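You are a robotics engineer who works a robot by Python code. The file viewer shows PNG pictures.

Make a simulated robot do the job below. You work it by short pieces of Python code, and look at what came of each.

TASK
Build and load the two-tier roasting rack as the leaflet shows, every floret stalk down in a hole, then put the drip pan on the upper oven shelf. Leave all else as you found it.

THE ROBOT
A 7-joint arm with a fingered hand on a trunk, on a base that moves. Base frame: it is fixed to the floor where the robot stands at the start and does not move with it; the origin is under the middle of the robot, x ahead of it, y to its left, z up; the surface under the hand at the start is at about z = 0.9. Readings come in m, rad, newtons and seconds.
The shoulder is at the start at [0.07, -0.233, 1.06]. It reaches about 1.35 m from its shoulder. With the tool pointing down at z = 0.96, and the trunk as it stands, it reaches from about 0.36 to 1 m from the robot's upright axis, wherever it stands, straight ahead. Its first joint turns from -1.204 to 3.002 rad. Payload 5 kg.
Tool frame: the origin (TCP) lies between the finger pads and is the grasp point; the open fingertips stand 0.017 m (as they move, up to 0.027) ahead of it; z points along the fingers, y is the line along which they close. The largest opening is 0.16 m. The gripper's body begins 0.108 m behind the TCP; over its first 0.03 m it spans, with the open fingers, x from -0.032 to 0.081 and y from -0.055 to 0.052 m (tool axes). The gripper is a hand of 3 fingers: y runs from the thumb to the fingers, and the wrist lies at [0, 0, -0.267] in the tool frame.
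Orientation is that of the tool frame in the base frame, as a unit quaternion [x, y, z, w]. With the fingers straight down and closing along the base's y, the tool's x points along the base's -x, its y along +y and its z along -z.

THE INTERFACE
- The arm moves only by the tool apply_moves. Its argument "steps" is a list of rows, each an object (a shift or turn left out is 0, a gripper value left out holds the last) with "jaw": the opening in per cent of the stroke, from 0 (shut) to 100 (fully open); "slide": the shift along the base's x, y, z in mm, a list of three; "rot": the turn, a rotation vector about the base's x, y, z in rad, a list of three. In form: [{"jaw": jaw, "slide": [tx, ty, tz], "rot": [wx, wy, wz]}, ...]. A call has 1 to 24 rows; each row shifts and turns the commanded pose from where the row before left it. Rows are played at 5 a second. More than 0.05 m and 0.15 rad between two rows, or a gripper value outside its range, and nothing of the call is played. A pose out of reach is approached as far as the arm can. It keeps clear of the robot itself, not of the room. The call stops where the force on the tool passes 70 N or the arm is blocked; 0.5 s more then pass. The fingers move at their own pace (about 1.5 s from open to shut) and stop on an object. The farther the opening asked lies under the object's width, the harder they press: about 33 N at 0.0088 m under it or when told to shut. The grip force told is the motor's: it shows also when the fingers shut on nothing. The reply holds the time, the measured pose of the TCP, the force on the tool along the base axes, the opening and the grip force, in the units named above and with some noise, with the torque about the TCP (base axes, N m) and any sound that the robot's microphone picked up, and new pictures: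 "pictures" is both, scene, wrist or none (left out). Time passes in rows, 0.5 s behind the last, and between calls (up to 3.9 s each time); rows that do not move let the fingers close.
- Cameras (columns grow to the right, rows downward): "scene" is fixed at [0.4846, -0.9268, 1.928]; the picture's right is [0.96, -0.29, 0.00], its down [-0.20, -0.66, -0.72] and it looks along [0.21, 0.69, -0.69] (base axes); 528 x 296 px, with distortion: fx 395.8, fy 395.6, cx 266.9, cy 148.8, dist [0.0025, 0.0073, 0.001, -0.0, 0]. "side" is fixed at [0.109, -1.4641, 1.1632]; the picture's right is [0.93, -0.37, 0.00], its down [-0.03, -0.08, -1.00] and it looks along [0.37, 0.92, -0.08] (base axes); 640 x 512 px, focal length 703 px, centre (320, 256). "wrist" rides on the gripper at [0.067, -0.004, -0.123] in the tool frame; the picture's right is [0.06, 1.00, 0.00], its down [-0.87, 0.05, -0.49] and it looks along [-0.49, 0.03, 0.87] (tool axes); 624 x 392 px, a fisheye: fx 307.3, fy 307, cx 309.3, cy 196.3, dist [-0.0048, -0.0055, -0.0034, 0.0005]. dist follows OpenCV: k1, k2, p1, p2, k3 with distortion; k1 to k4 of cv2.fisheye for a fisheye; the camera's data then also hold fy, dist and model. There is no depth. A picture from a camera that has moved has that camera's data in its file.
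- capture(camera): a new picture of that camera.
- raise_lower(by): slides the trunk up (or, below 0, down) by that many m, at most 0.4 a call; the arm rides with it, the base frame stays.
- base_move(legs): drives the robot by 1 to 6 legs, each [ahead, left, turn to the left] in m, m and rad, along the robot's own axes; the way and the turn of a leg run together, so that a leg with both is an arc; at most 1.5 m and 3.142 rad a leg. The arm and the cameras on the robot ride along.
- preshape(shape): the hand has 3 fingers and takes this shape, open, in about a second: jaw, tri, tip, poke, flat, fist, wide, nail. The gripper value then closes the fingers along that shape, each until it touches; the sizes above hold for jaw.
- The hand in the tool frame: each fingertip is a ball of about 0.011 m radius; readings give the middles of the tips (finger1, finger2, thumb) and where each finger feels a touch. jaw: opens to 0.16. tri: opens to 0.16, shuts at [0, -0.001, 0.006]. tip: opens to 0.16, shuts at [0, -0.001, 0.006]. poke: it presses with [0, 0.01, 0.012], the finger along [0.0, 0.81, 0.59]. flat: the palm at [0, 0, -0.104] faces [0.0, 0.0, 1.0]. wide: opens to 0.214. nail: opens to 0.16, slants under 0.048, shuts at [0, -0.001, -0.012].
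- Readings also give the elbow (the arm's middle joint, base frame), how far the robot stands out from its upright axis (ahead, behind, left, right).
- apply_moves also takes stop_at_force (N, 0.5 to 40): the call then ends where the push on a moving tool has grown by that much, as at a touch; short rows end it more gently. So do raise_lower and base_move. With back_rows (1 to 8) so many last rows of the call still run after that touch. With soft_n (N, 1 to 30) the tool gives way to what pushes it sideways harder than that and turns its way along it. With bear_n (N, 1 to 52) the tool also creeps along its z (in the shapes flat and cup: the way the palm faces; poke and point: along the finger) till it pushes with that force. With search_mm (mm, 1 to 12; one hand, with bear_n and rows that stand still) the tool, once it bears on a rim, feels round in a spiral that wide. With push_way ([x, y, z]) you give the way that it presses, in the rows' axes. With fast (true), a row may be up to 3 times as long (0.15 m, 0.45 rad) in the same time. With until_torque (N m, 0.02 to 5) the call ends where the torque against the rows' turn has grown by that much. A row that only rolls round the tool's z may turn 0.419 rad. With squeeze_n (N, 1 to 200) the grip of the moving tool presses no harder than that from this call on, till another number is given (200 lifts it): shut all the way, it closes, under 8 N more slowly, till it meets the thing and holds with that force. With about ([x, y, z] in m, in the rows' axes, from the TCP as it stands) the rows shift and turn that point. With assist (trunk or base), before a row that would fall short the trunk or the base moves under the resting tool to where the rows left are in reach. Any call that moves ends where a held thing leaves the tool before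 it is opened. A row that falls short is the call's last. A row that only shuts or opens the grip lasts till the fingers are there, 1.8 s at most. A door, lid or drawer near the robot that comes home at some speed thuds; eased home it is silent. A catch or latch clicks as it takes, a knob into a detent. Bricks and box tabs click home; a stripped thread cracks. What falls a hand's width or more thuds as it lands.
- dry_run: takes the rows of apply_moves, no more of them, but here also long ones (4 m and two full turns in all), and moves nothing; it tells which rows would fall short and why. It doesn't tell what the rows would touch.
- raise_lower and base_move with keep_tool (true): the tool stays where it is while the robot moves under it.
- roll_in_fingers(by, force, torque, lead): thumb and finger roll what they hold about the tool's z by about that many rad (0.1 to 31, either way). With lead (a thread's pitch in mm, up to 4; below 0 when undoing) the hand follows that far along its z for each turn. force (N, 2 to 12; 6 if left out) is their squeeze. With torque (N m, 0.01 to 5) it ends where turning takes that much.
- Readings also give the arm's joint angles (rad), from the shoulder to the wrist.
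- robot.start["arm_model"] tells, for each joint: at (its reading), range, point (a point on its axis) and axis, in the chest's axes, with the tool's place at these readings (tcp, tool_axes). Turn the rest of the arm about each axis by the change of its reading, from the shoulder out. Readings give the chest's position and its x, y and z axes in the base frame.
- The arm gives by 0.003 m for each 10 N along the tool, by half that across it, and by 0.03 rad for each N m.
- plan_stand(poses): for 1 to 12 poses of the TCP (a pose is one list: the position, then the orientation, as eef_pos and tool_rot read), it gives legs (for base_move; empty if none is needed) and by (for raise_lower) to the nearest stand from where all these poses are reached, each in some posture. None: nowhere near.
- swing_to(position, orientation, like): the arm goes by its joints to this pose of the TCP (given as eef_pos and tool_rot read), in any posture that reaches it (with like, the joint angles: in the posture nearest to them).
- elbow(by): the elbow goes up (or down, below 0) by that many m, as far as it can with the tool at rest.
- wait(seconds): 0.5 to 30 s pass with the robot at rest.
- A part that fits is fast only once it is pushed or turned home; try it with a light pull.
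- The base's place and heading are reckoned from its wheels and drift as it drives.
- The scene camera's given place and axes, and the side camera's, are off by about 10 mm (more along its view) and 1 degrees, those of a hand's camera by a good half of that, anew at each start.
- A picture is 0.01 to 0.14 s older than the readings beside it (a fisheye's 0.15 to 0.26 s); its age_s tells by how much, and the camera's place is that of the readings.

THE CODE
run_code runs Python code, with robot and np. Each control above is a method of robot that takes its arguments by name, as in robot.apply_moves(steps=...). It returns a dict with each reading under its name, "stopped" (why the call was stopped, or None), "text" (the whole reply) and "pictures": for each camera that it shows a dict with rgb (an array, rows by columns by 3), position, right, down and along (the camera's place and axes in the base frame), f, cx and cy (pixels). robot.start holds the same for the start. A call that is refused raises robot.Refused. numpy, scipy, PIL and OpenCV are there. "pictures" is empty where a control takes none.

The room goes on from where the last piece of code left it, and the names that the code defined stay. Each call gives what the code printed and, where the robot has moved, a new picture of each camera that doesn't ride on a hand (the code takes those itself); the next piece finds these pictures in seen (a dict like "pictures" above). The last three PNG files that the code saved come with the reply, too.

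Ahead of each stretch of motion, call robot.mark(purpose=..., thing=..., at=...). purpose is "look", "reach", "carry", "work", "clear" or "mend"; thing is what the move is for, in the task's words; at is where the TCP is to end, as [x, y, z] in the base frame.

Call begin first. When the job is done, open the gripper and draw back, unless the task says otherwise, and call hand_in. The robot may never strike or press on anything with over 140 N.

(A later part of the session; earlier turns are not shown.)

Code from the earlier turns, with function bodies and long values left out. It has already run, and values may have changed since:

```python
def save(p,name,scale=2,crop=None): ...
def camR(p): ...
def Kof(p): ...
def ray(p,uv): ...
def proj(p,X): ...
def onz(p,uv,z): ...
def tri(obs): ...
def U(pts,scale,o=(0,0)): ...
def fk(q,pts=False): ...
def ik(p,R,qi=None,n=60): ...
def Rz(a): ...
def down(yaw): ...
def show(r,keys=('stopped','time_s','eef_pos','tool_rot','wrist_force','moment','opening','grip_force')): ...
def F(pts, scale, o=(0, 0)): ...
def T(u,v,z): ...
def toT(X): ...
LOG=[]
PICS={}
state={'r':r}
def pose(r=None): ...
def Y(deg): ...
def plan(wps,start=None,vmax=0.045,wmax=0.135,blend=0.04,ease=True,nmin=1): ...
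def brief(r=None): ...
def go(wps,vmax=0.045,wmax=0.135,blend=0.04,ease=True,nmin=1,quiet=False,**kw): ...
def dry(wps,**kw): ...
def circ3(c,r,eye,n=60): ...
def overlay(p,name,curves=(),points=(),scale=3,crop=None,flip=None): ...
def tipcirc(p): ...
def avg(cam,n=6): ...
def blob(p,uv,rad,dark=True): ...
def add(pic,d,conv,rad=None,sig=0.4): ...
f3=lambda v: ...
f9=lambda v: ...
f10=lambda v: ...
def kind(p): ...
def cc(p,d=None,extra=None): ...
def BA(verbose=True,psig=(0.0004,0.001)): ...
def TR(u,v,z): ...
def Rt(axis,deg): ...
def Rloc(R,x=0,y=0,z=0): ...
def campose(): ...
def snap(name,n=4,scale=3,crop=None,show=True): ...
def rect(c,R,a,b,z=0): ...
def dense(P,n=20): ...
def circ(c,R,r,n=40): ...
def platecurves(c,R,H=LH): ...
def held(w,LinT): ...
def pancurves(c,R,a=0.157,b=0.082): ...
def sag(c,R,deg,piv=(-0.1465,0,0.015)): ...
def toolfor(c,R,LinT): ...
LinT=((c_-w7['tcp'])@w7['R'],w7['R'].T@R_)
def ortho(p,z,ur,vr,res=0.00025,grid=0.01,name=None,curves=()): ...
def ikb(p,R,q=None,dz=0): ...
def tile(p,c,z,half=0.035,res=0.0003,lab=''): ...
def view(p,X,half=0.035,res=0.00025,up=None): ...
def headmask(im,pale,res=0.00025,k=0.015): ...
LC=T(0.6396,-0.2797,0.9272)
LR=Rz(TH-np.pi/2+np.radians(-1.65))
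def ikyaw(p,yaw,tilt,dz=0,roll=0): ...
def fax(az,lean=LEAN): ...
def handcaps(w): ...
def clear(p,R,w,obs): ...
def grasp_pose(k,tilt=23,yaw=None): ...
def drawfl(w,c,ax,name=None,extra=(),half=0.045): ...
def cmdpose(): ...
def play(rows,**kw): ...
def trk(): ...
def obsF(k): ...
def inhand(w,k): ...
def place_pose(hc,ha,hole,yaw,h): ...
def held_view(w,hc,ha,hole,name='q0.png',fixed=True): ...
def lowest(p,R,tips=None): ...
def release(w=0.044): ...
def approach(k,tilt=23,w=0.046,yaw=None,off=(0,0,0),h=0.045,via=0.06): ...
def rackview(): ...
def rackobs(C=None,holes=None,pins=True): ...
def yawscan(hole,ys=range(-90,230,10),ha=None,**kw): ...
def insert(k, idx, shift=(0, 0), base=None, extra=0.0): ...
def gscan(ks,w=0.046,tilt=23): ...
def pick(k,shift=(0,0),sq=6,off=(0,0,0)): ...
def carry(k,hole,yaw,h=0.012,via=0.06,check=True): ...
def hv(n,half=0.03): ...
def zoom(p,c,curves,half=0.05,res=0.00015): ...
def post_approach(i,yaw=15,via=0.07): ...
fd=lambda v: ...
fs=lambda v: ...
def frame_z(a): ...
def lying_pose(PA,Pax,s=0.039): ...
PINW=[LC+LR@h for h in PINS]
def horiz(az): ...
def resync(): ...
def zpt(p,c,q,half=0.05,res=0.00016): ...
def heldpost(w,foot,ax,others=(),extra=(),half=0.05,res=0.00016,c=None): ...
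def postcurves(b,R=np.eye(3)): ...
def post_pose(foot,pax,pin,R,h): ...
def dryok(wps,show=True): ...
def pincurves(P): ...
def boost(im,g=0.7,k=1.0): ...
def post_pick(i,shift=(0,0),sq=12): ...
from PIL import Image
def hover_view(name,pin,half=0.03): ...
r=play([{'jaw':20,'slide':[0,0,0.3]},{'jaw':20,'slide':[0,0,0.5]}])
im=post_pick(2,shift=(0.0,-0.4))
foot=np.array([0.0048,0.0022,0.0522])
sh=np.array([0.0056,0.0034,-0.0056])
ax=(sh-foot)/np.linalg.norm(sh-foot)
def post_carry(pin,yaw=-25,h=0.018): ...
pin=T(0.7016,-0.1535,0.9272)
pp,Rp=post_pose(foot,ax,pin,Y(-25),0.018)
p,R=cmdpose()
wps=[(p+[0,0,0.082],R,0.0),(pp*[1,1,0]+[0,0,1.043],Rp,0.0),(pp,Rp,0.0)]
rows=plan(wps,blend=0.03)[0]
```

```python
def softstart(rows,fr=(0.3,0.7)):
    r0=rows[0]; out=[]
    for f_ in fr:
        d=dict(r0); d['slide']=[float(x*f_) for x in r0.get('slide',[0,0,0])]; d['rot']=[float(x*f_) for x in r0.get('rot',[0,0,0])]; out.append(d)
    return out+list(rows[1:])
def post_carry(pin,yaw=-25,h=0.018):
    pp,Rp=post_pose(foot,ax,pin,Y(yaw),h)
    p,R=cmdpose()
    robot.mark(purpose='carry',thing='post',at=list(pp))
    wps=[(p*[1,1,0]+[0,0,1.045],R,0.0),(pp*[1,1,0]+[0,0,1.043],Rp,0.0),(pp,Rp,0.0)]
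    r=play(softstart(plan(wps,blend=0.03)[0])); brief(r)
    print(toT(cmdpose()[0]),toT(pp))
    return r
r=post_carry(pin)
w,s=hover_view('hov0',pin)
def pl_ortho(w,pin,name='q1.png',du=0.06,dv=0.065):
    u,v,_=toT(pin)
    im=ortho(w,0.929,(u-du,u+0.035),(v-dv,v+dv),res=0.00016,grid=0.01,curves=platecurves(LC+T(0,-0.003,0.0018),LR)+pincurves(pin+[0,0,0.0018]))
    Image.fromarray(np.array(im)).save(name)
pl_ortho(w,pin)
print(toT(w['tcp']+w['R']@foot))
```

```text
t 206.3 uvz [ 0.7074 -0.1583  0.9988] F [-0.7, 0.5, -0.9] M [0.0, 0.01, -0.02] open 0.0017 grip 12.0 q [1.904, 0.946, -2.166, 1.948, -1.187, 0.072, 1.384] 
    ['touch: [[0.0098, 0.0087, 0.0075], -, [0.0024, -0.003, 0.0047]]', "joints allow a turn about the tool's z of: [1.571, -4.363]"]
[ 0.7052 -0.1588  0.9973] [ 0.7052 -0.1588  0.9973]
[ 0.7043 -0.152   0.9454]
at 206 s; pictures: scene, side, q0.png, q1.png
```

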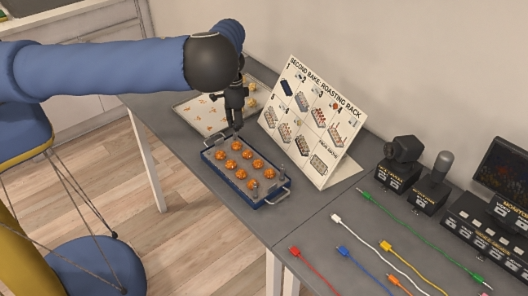

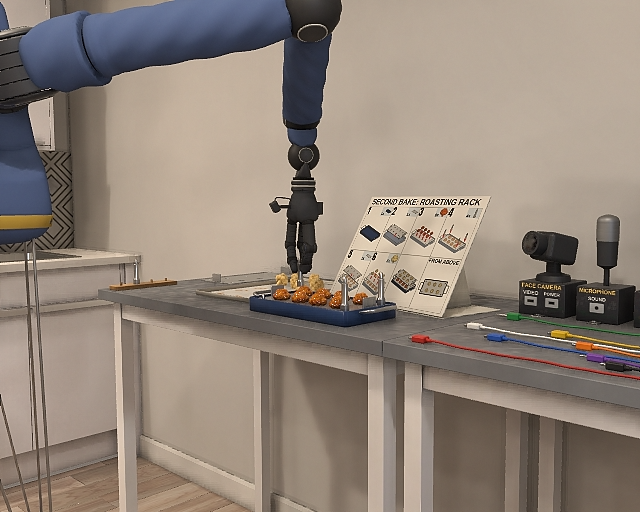

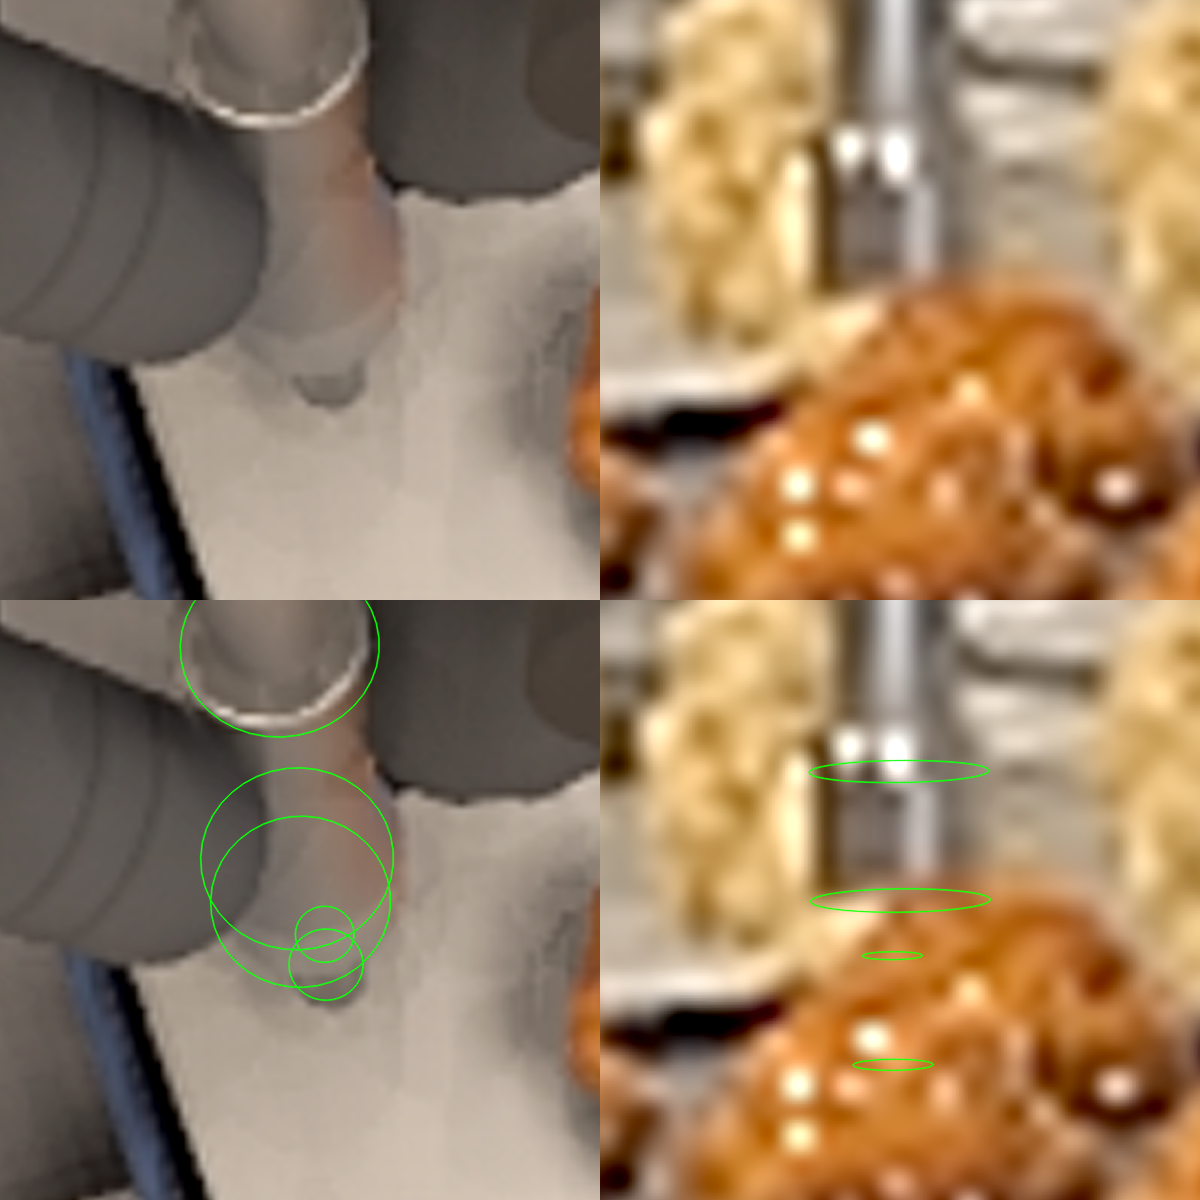

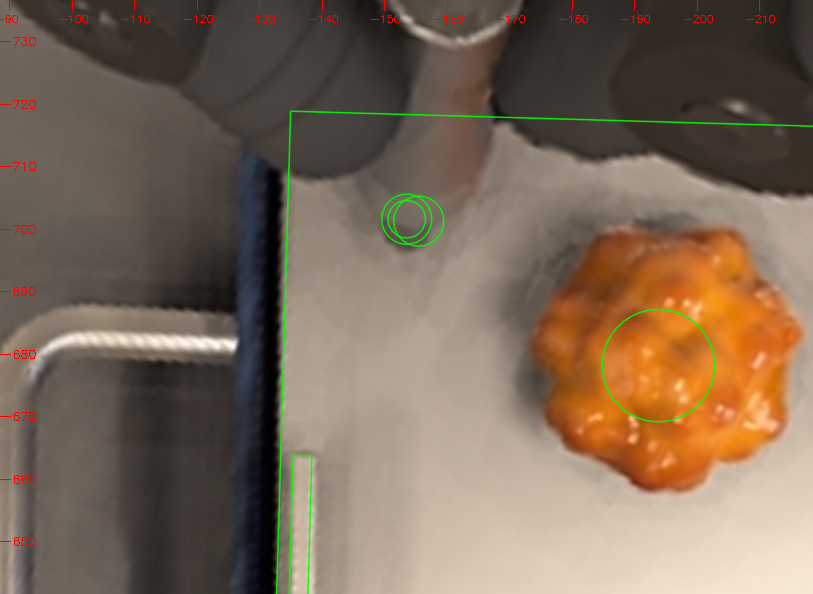

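```python
foot=np.array([0.0035,0.0012,0.0522]); sh=np.array([0.0047,0.0039,-0.0056]); ax=(sh-foot)/np.linalg.norm(sh-foot)
def post_align(w,pin_seen,yaw=-25,dz=-0.0025):
    f=w['tcp']+w['R']@foot
    p,R=cmdpose(); fc=p+R@foot
    d=(pin_seen-f)*[1,1,0]
    print('shift',toT(d)*1000)
    tgt=fc+d+[0,0,dz]
    pp,Rp=post_pose(foot,ax,tgt,Y(yaw),0.0)
    return go([(pp,Rp,0.0)],vmax=0.004,wmax=0.03)
pin=pin+np.array([-0.0008,-0.0003,0])
r=post_align(w,pin)
w,s=hover_view('hov0b',pin)
pl_ortho(w,pin)
print(toT(w['tcp']+w['R']@foot),toT(pin))
```

```text
shift [-4.2677 -0.0025 -0.    ]
t 207.0 uvz [ 0.7017 -0.1602  0.9941] F [1.4, -0.4, -1.0] M [-0.01, -0.02, 0.06] open 0.0017 grip 12.1 q [1.899, 0.972, -2.162, 1.955, -1.169, 0.075, 1.368] 
    ['touch: [[0.01, 0.0092, 0.0068], -, [0.0022, -0.0033, 0.0049]]', "joints allow a turn about the tool's z of: [1.571, -4.363]"]
    err mm [ 1.   0.  -0.6] deg [ 0.06 -0.02  0.27] rows 2
[ 0.699  -0.1541  0.9427] [ 0.7007 -0.1535  0.9272]
at 207 s; pictures: scene, side, q0.png, q1.png
```

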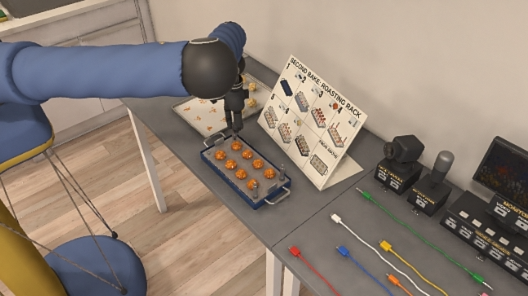

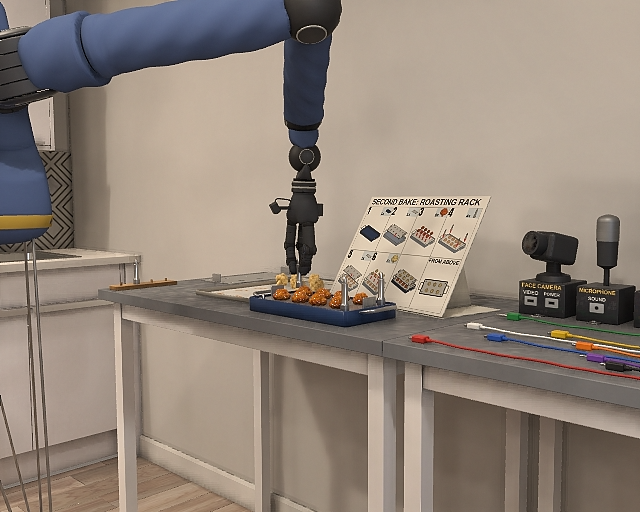

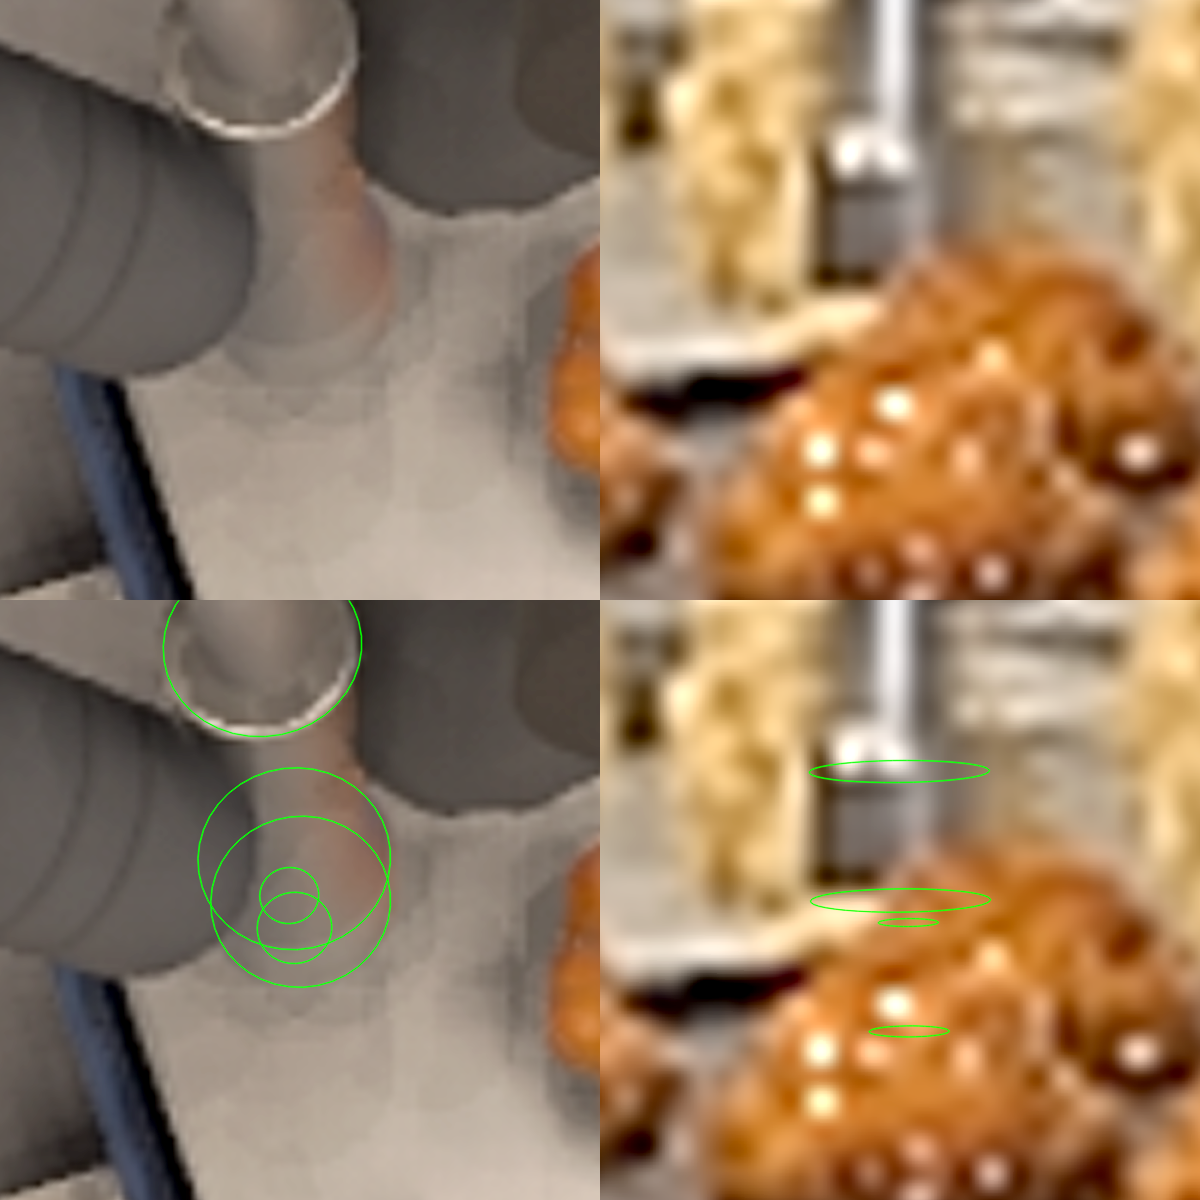

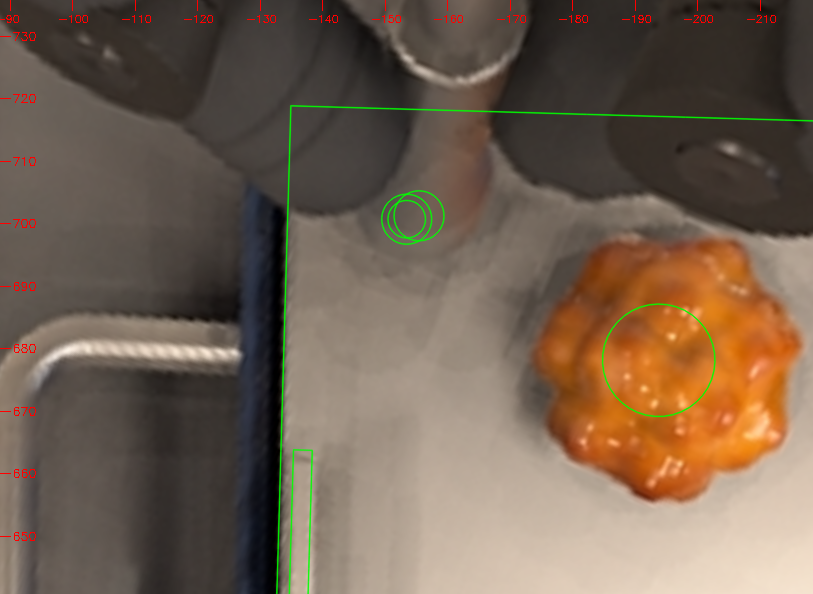

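```python
p,R=cmdpose()
robot.mark(purpose='work',thing='post',at=list(p-[0,0,0.016]))
r=go([(p+T(-0.0004,0,-0.002),R,0.0),(p+T(-0.0004,0,-0.017),R,0.0)],vmax=0.002,blend=0.001,stop_at_force=4.0)
w,s=hover_view('seat0',pin)
print(toT(w['tcp']+w['R']@foot))
```

```text
t 209.6 uvz [ 0.7015 -0.158   0.9782] F [1.1, 1.5, 0.3] M [-0.02, -0.04, 0.0] open 0.0021 grip 12.7 q [1.873, 0.972, -2.162, 1.95, -1.155, 0.056, 1.365] STOP:stopped in row 10: the force on the tool changed by as much as was asked; the commanded pose now lies on the row's line, as far along as the tool got
    ['touch: [[0.0103, 0.0079, 0.0066], -, [0.0026, -0.0033, 0.0043]]', "joints allow a turn about the tool's z of: [1.571, -4.363]", 'heard: snap', "stopped in row 10: the force on the tool changed by as much as was asked; the commanded pose now lies on the row's line, as far along as the tool got"]
    err mm [1.2 2.2 0.5] deg [-0.05 -0.13  0.27] rows 10
[ 0.6987 -0.1541  0.9272]
at 210 s; pictures: scene, side, q0.png
```

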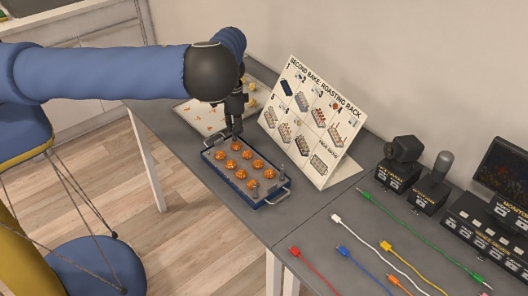

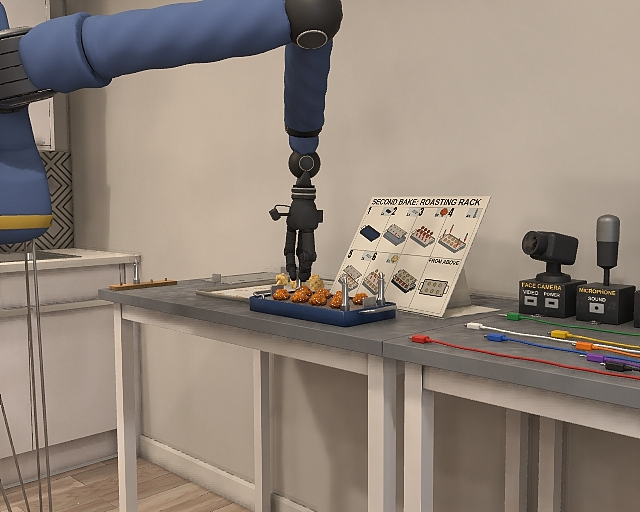

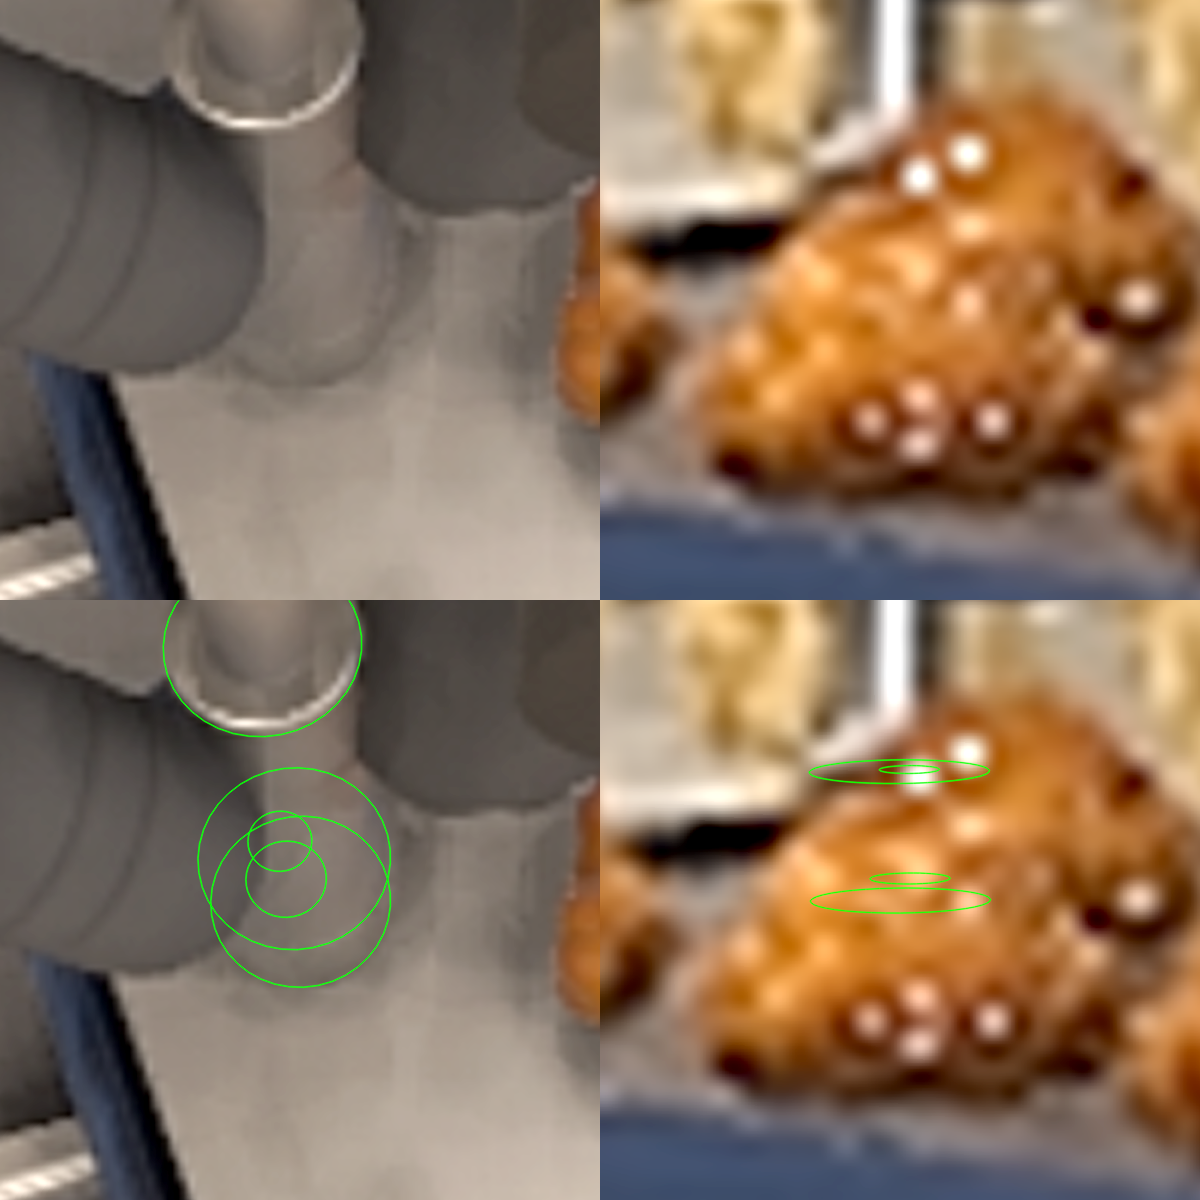

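```python
resync()
PINW[0]=T(0.6995,-0.1540,0.9272)
PIN_T=np.array([0.0072,0.0032,0.052])
robot.mark(purpose='clear',thing='post',at=list(cmdpose()[0]+[0,0,0.05]))
r=play([{'jaw':20,'slide':[0,0,0.3]},{'jaw':20,'slide':[0,0,0.5]}])
state['jaw']=0.032
print(r['text'].split('\n')[6:10])
im=post_approach(1,yaw=-25)
Image.fromarray(boost(im)).save('q0.png')
```

```text
['grip_force: 0.0', 'shape: tip', 'fingertips: [[0.0149, 0.0276, 0.0066], [-0.0153, 0.0257, 0.0069], [0.0, -0.0272, 0.0043]]', 'joint angles: [1.874, 0.972, -2.162, 1.95, -1.155, 0.058, 1.363]']
t 215.9 uvz [0.6171 0.4393 1.0083] F [-0.4, 0.3, 0.4] M [0.0, 0.0, 0.02] open 0.0329 grip 0.1 q [1.758, -0.023, -1.888, 1.796, -1.211, 0.11, 2.244] 
    ["joints allow a turn about the tool's z of: [0.698, -4.887]"]
    err mm [ 1.  -1.8 -0.7] deg [ 0.35  0.23 -0.08] rows 17
    cam-cmd mm [ 1.  -2.4 -2.1] deg [ 0.4   0.16 -0.13]
at 216 s; pictures: scene, side, q0.png
```

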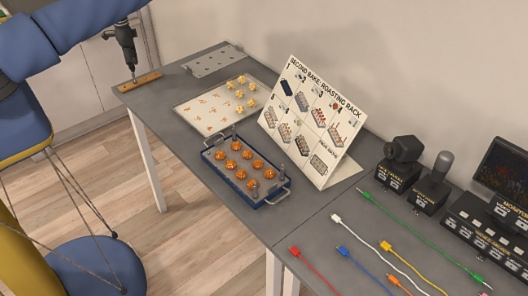

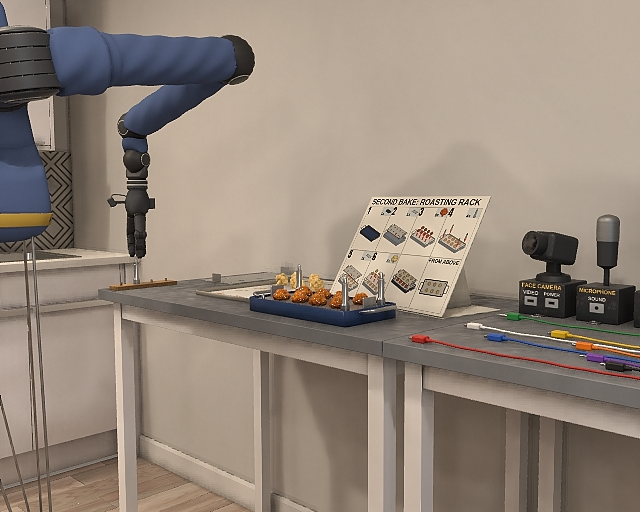

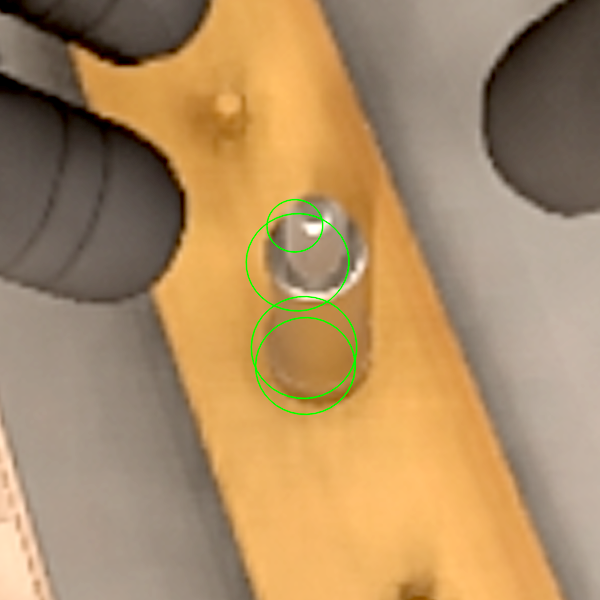

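```python
im=post_pick(1,shift=(0.3,-2.7))
Image.fromarray(boost(im)).save('q0.png')
```

```text
t 218.7 uvz [0.6152 0.4377 0.9638] F [0.7, 0.3, 0.0] M [-0.01, 0.01, 0.0] open 0.0021 grip 12.0 q [1.717, -0.035, -1.934, 1.778, -1.175, 0.065, 2.236] 
    ['mean force: [-0.31, 0.15, -0.05]', 'touch: [[0.0105, 0.0105, 0.0073], -, [0.0026, -0.0028, 0.004]]', "joints allow a turn about the tool's z of: [0.873, -4.538]"]
[[0.015, 0.0154, 0.0068], [-0.0151, 0.0041, 0.0026], [0.0008, -0.0118, 0.0033]]
at 219 s; pictures: scene, side, q0.png
```

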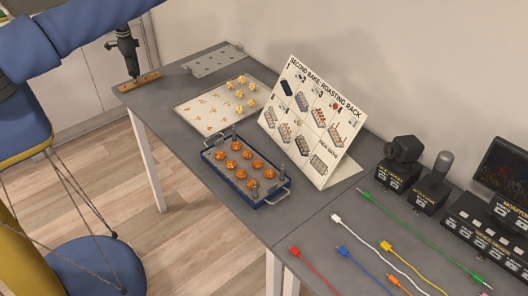

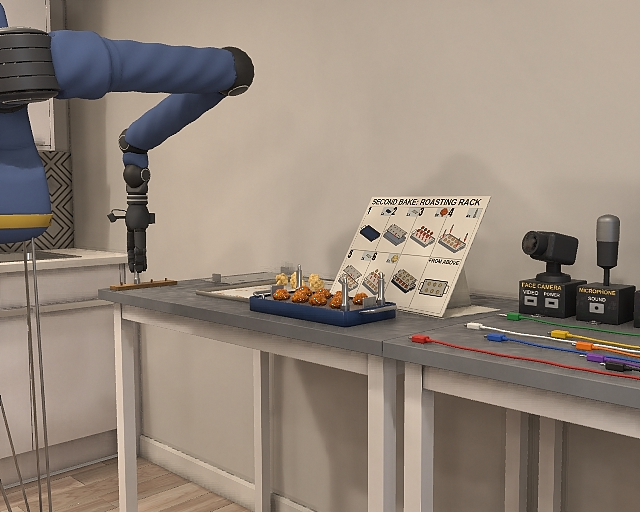

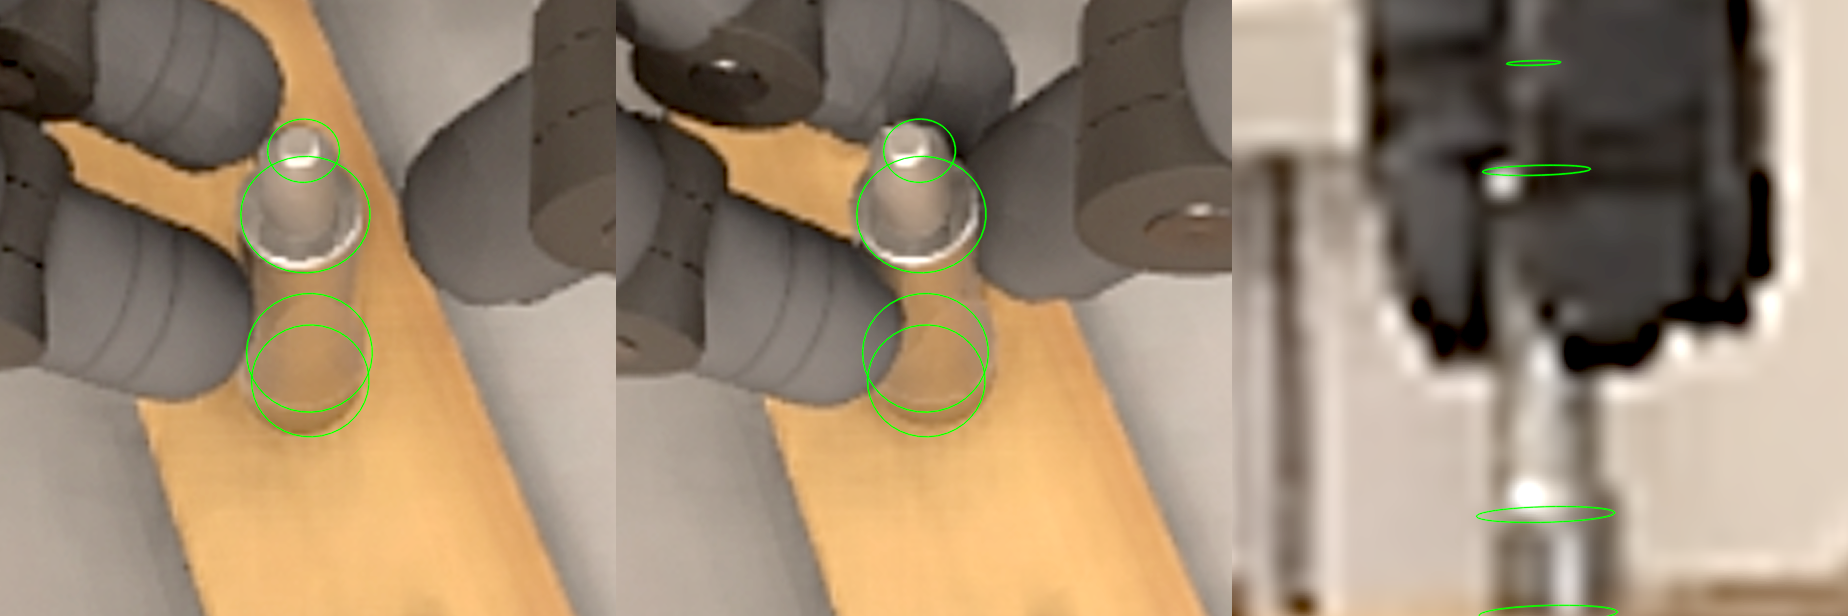

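```python
foot=np.array([0.0045,0.0012,0.0522]); sh=np.array([0.0058,0.0040,-0.0056]); ax=(sh-foot)/np.linalg.norm(sh-foot)
pin=T(0.5838,-0.1507,0.9272)
r=post_carry(pin)
w,s=hover_view('hov1',pin)
def pl_ortho(w,pin,name='q1.png',du=(0.04,0.06),dv=0.065):
    u,v,_=toT(pin)
    im=ortho(w,0.929,(u-du[0],u+du[1]),(v-dv,v+dv),res=0.00016,grid=0.01,curves=platecurves(LC+T(-0.001,-0.0025,0.0018),LR)+pincurves(pin+[0,0,0.0018]))
    Image.fromarray(np.array(im)).save(name)
pl_ortho(w,pin)
print(toT(w['tcp']+w['R']@foot))
```

```text
t 223.6 uvz [ 0.5857 -0.1568  0.9983] F [0.2, -0.2, -0.7] M [0.01, 0.0, -0.04] open 0.0022 grip 12.5 q [1.902, 1.126, -2.133, 2.215, -1.234, -0.017, 1.475] 
    ['touch: [[0.0098, 0.0098, 0.0061], -, [0.0032, -0.0035, 0.0053]]', "joints allow a turn about the tool's z of: [1.571, -4.363]"]
[ 0.5874 -0.1565  0.9972] [ 0.5874 -0.1565  0.9972]
[ 0.5836 -0.1511  0.9469]
at 224 s; pictures: scene, side, q0.png, q1.png
```

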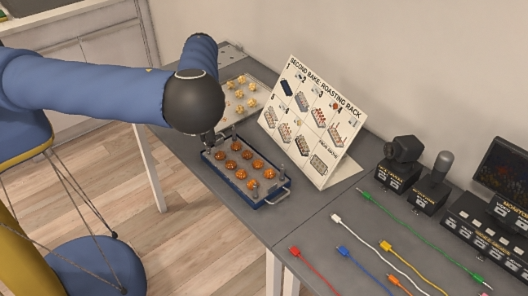

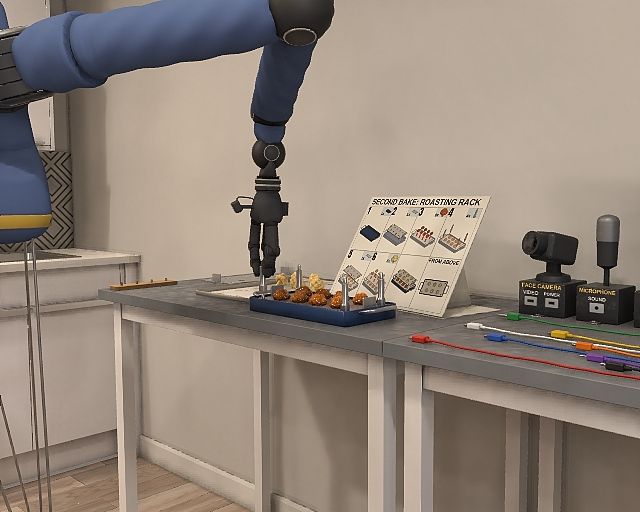

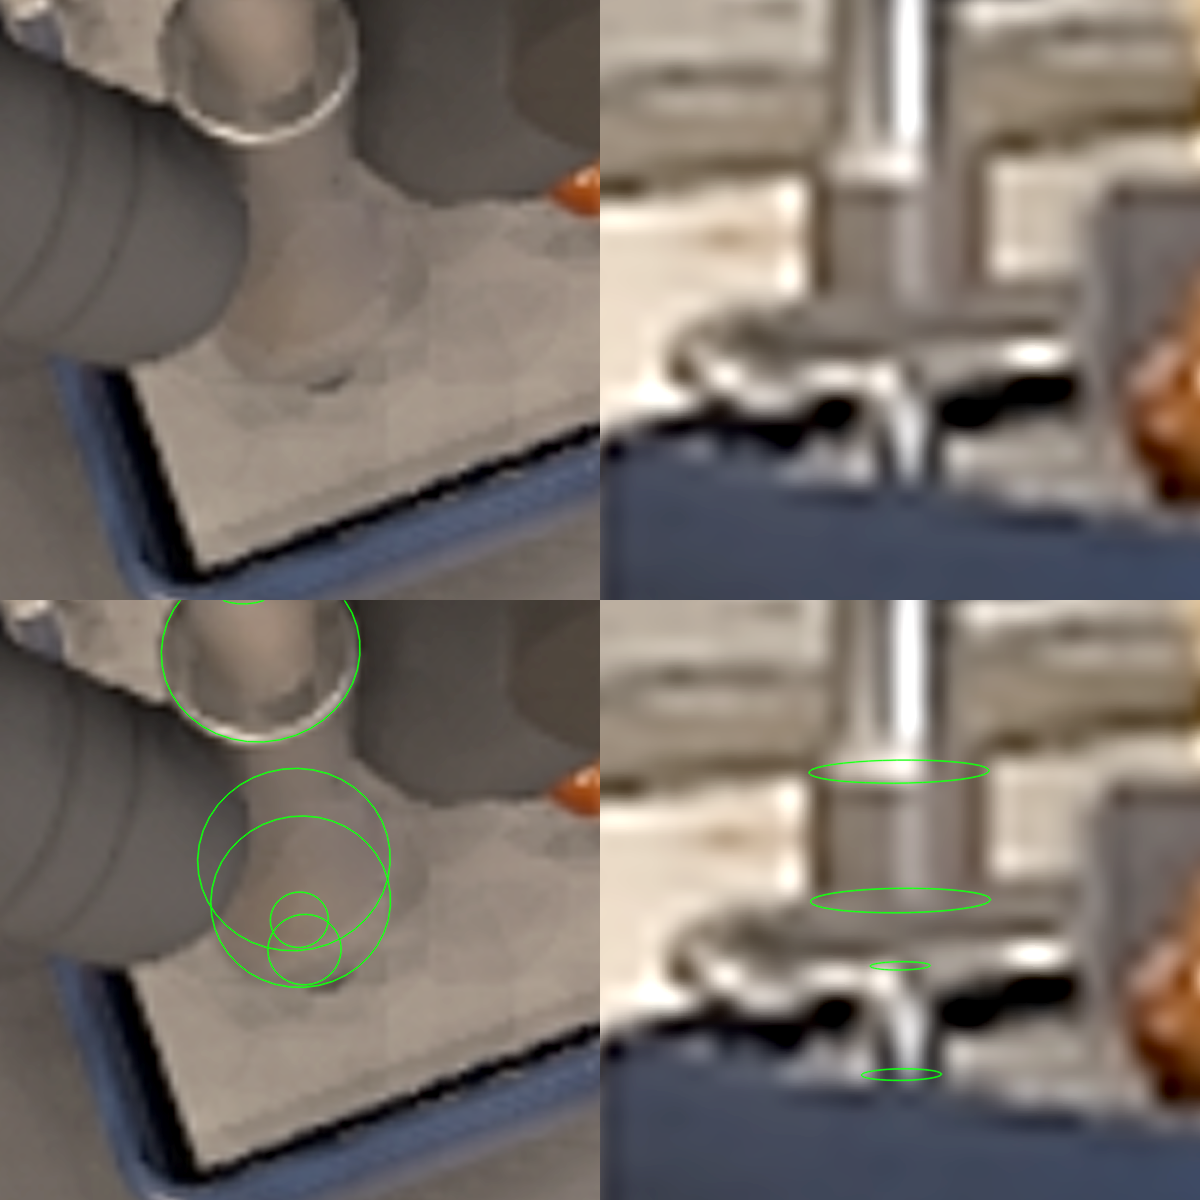

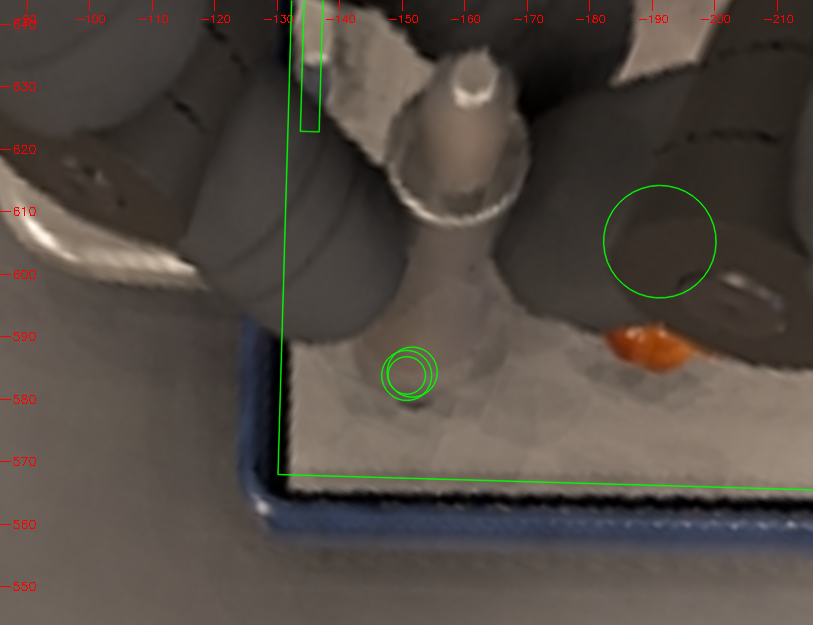

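```python
p,R=cmdpose()
robot.mark(purpose='work',thing='post',at=list(p-[0,0,0.018]))
d=np.array([-0.0001,-0.0011,0])
r=go([(p+d-[0,0,0.003],R,0.0),(p+d-[0,0,0.0205],R,0.0)],vmax=0.002,blend=0.001,stop_at_force=4.0)
w,s=hover_view('seat1',pin)
print(toT(w['tcp']+w['R']@foot))
```

```text
t 226.8 uvz [ 0.587  -0.1577  0.9794] F [0.3, -0.6, 2.0] M [-0.01, -0.03, 0.03] open 0.0015 grip 12.1 q [1.868, 1.121, -2.136, 2.201, -1.211, -0.045, 1.463] STOP:stopped in row 12: the force on the tool changed by as much as was asked; the commanded pose now lies on the row's line, as far along as the tool got
    ['touch: [[0.01, 0.0088, 0.0059], -, [0.0028, -0.0027, 0.0042]]', "joints allow a turn about the tool's z of: [1.571, -4.363]", 'heard: snap', "stopped in row 12: the force on the tool changed by as much as was asked; the commanded pose now lies on the row's line, as far along as the tool got"]
    err mm [ 0.2 -0.2  2.7] deg [0.19 0.12 0.04] rows 12
[ 0.5834 -0.1522  0.9273]
at 227 s; pictures: scene, side, q0.png
```

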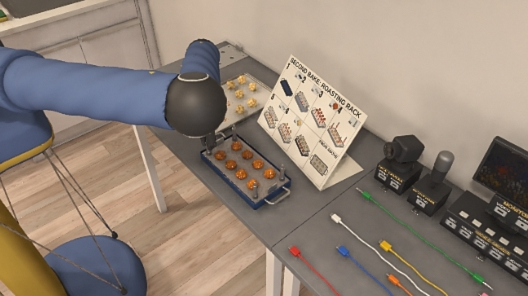

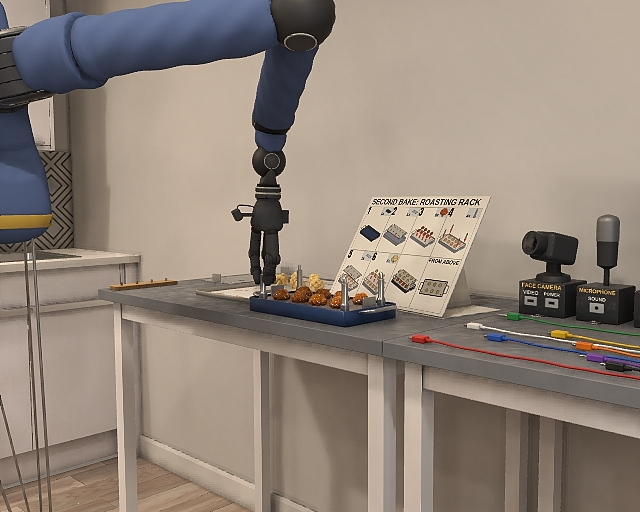

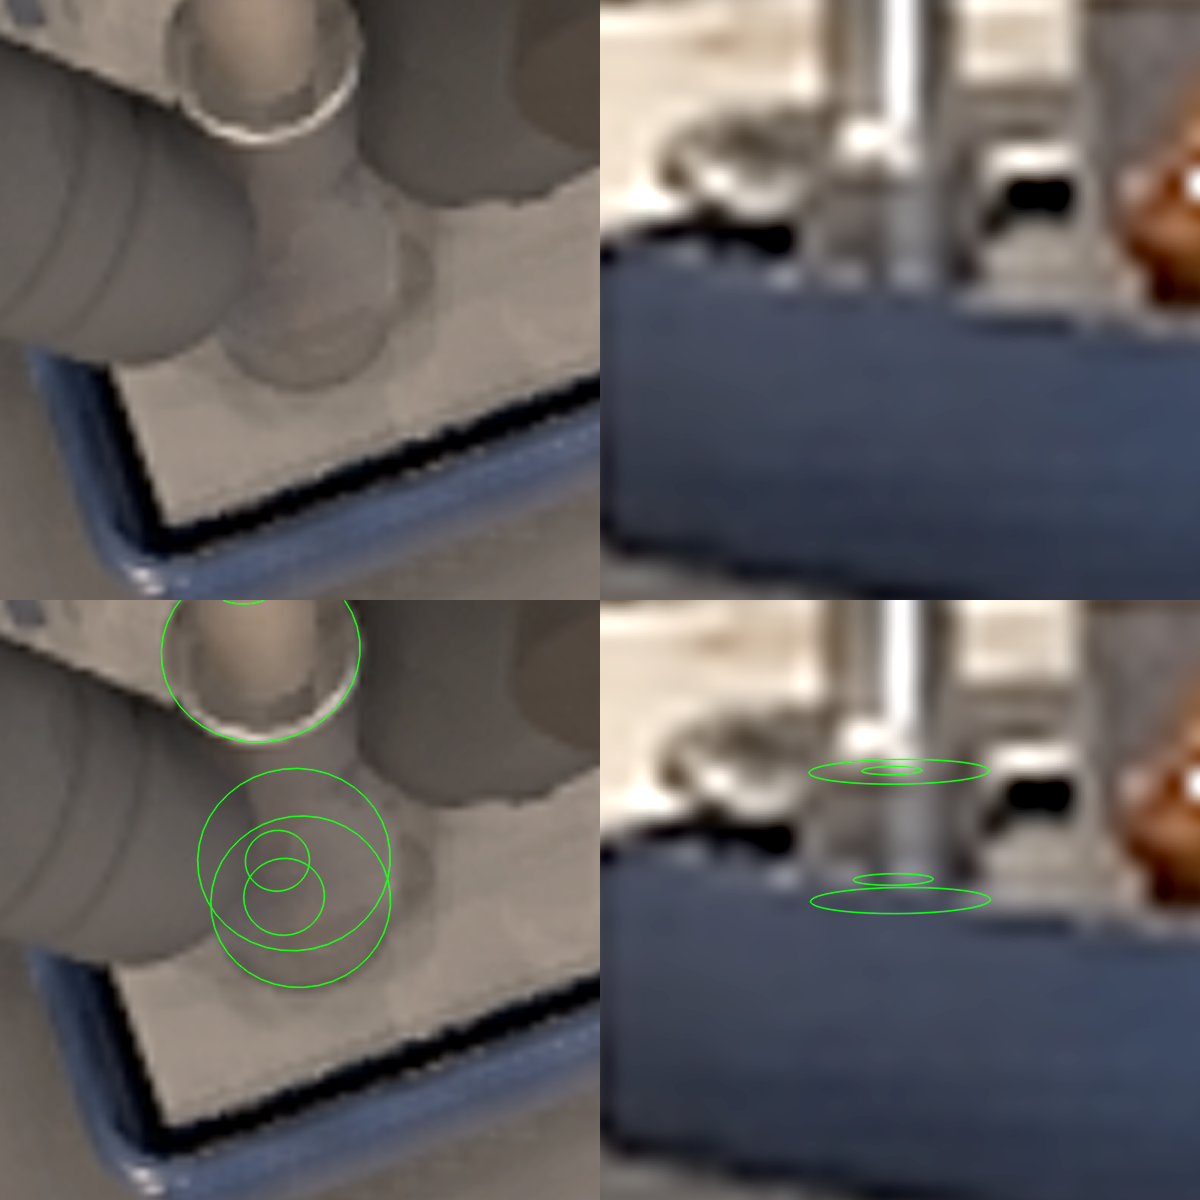

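```python
PINW[1]=T(0.5836,-0.1518,0.9272)
print(list(PICS.keys()))
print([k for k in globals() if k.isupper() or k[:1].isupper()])
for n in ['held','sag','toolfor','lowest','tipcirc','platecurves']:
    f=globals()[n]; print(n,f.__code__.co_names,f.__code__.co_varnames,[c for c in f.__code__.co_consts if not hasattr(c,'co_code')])
```

```text
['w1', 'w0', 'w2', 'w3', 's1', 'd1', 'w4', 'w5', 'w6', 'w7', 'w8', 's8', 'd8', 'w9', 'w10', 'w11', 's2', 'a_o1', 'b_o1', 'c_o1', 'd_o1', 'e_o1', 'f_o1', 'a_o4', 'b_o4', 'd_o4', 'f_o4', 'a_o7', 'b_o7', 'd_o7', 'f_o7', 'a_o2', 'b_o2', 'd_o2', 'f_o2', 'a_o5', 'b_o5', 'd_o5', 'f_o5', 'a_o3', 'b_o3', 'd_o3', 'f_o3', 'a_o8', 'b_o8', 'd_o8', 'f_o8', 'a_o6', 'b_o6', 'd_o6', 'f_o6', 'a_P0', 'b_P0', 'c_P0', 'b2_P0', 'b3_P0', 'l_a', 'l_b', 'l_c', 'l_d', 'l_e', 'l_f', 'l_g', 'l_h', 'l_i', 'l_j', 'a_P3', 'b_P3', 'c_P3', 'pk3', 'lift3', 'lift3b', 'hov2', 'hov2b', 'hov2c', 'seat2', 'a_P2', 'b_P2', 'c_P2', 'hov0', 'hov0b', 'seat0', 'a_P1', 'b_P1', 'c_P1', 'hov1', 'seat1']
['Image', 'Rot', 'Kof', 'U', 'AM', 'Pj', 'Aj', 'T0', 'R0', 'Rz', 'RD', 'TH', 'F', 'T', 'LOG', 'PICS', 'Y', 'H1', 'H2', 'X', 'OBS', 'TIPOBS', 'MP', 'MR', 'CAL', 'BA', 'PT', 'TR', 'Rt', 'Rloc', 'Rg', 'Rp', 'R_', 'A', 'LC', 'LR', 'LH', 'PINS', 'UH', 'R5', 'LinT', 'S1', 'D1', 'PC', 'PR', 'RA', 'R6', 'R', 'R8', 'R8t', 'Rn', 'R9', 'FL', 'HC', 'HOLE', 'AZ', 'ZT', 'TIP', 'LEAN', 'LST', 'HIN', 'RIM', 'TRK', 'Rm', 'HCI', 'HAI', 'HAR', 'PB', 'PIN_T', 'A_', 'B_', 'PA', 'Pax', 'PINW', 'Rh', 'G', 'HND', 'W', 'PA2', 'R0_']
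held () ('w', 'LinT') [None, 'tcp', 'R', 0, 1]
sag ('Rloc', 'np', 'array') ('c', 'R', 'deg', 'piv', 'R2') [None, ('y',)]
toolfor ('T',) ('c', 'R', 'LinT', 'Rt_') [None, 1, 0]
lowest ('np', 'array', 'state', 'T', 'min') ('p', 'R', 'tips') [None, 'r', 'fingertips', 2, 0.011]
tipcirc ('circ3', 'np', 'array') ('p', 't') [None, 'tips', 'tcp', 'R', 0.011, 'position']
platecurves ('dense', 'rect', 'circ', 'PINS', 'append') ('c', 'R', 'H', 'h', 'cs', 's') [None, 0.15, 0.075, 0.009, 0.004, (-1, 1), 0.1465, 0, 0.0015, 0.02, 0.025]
at 227 s; pictures: none, as the robot has not moved
```

```python
ims=[PICS[k]['rgb'][::-1,::-1] for k in ['w4','w5','w6','w7','w8','w9']]
ims=[np.clip(i,0,255).astype(np.uint8) for i in ims]
Image.fromarray(np.vstack([np.hstack(ims[0:2]),np.hstack(ims[2:4]),np.hstack(ims[4:6])])).save('q0.png')
for k in ['w4','w5','w6','w7','w8','w9']:
    p_=PICS[k]; print(k,toT(p_['tcp']),np.round(p_['tips'],4).tolist())
print(LinT)
ims=[PICS[k]['rgb'][::-1,::-1] for k in ['w0','w1','w2','w3']]
ims=[np.clip(i,0,255).astype(np.uint8) for i in ims]
Image.fromarray(np.vstack([np.hstack(ims[0:2]),np.hstack(ims[2:4])])).save('q1.png')
print(type(LOG),len(LOG)); print(LOG[0] if len(LOG) else '')
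```

```text
w4 [0.5191 0.3225 0.9475] [[0.0148, 0.0222, 0.0052], [-0.0147, 0.0226, 0.0055], [0.0, -0.0209, 0.003]]
w5 [0.5194 0.319  0.9423] [[0.0148, 0.0114, 0.0062], [-0.0146, 0.0122, 0.0058], [0.0003, -0.0126, 0.0041]]
w6 [0.518  0.3176 0.9891] [[0.0155, 0.0118, 0.006], [-0.0146, 0.0122, 0.0058], [0.0003, -0.0126, 0.0041]]
w7 [0.5668 0.1018 1.0327] [[0.0151, 0.0117, 0.0054], [-0.0154, 0.0113, 0.0056], [-0.0001, -0.0125, 0.0051]]
w8 [ 0.6421 -0.1372  0.9937] [[0.0151, 0.0117, 0.0054], [-0.0154, 0.0113, 0.0056], [-0.0001, -0.0125, 0.0051]]
w9 [ 0.6394 -0.135   0.9685] [[0.0151, 0.0117, 0.0054], [-0.0154, 0.0113, 0.0056], [-0.0001, -0.0125, 0.0051]]
(array([-0.0022, -0.1282,  0.0756]), array([[-0.0037, -1.    ,  0.0017],
       [-0.9147,  0.0027, -0.4042],
       [ 0.4042, -0.0031, -0.9147]]))
<class 'list'> 98
{'stopped': None, 'text': "time_s: 10.2\neef_pos: [0.4354, 0.4986, 1.1723]\ntool_rot: [-0.372, 0.928, -0.003, 0.002]\nwrist_force: [-0.3, -0.1, -0.3]\nmoment: [0.01, 0.0, 0.05]\nopening: 0.1601\ngrip_force: 0.1\nshape: jaw\nfingertips: [[0.0155, 0.0903, 0.0058], [-0.0154, 0.0899, 0.0064], [-0.0001, -0.0923, 0.0048]]\njoint angles: [2.159, 0.229, -1.984, 2.112, -1.061, 0.354, 1.503]\nelbow: [0.5542, 0.1286, 1.7149]\njoints allow a turn about the tool's z of: [1.571, -4.538]\ntrunk travel left (down, up): [-0.81, 0.13]\nrobot x, y, heading: [-0.0705, 0.2111, 0.408]\nstands out: [0.637, 0.28, 0.28, 0.422]\nchest position: [-0.0648, 0.2115, 1.4183]\nchest axes: [[0.9169, 0.3992, -0.0043], [-0.3992, 0.9169, 0.002], [0.0048, -0.0001, 1.0]]", 'time_s': 10.2, 'eef_pos': [0.4354, 0.4986, 1.1723], 'tool_rot': [-0.372, 0.928, -0.003, 0.002], 'wrist_force': [-0.3, -0.1, -0.3], 'moment': [0.01, 0.0, 0.05], 'opening': 0.1601, 'grip_force': 0.1, 'shape': 'jaw', 'fingertips': [[0.0155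, 0.0903, 0.0058], [-0.0154, 0.0899, 0.0064], [-0.0001, -0.0923, 0.0048]], 'joint angles': [2.159, 0.229, -1.984, 2.112, -1.061, 0.354, 1.503], 'elbow': [0.5542, 0.1286, 1.7149], "joints allow a turn about the tool's z of": [1.571, -4.538], 'trunk travel left (down, up)': [-0.81, 0.13], 'robot x, y, heading': [-0.0705, 0.2111, 0.408], 'stands out': [0.637, 0.28, 0.28, 0.422], 'chest position': [-0.0648, 0.2115, 1.4183], 'chest axes': [[0.9169, 0.3992, -0.0043], [-0.3992, 0.9169, 0.002], [0.0048, -0.0001, 1.0]], 'pictures': {}}
at 227 s; pictures: q0.png, q1.png
```

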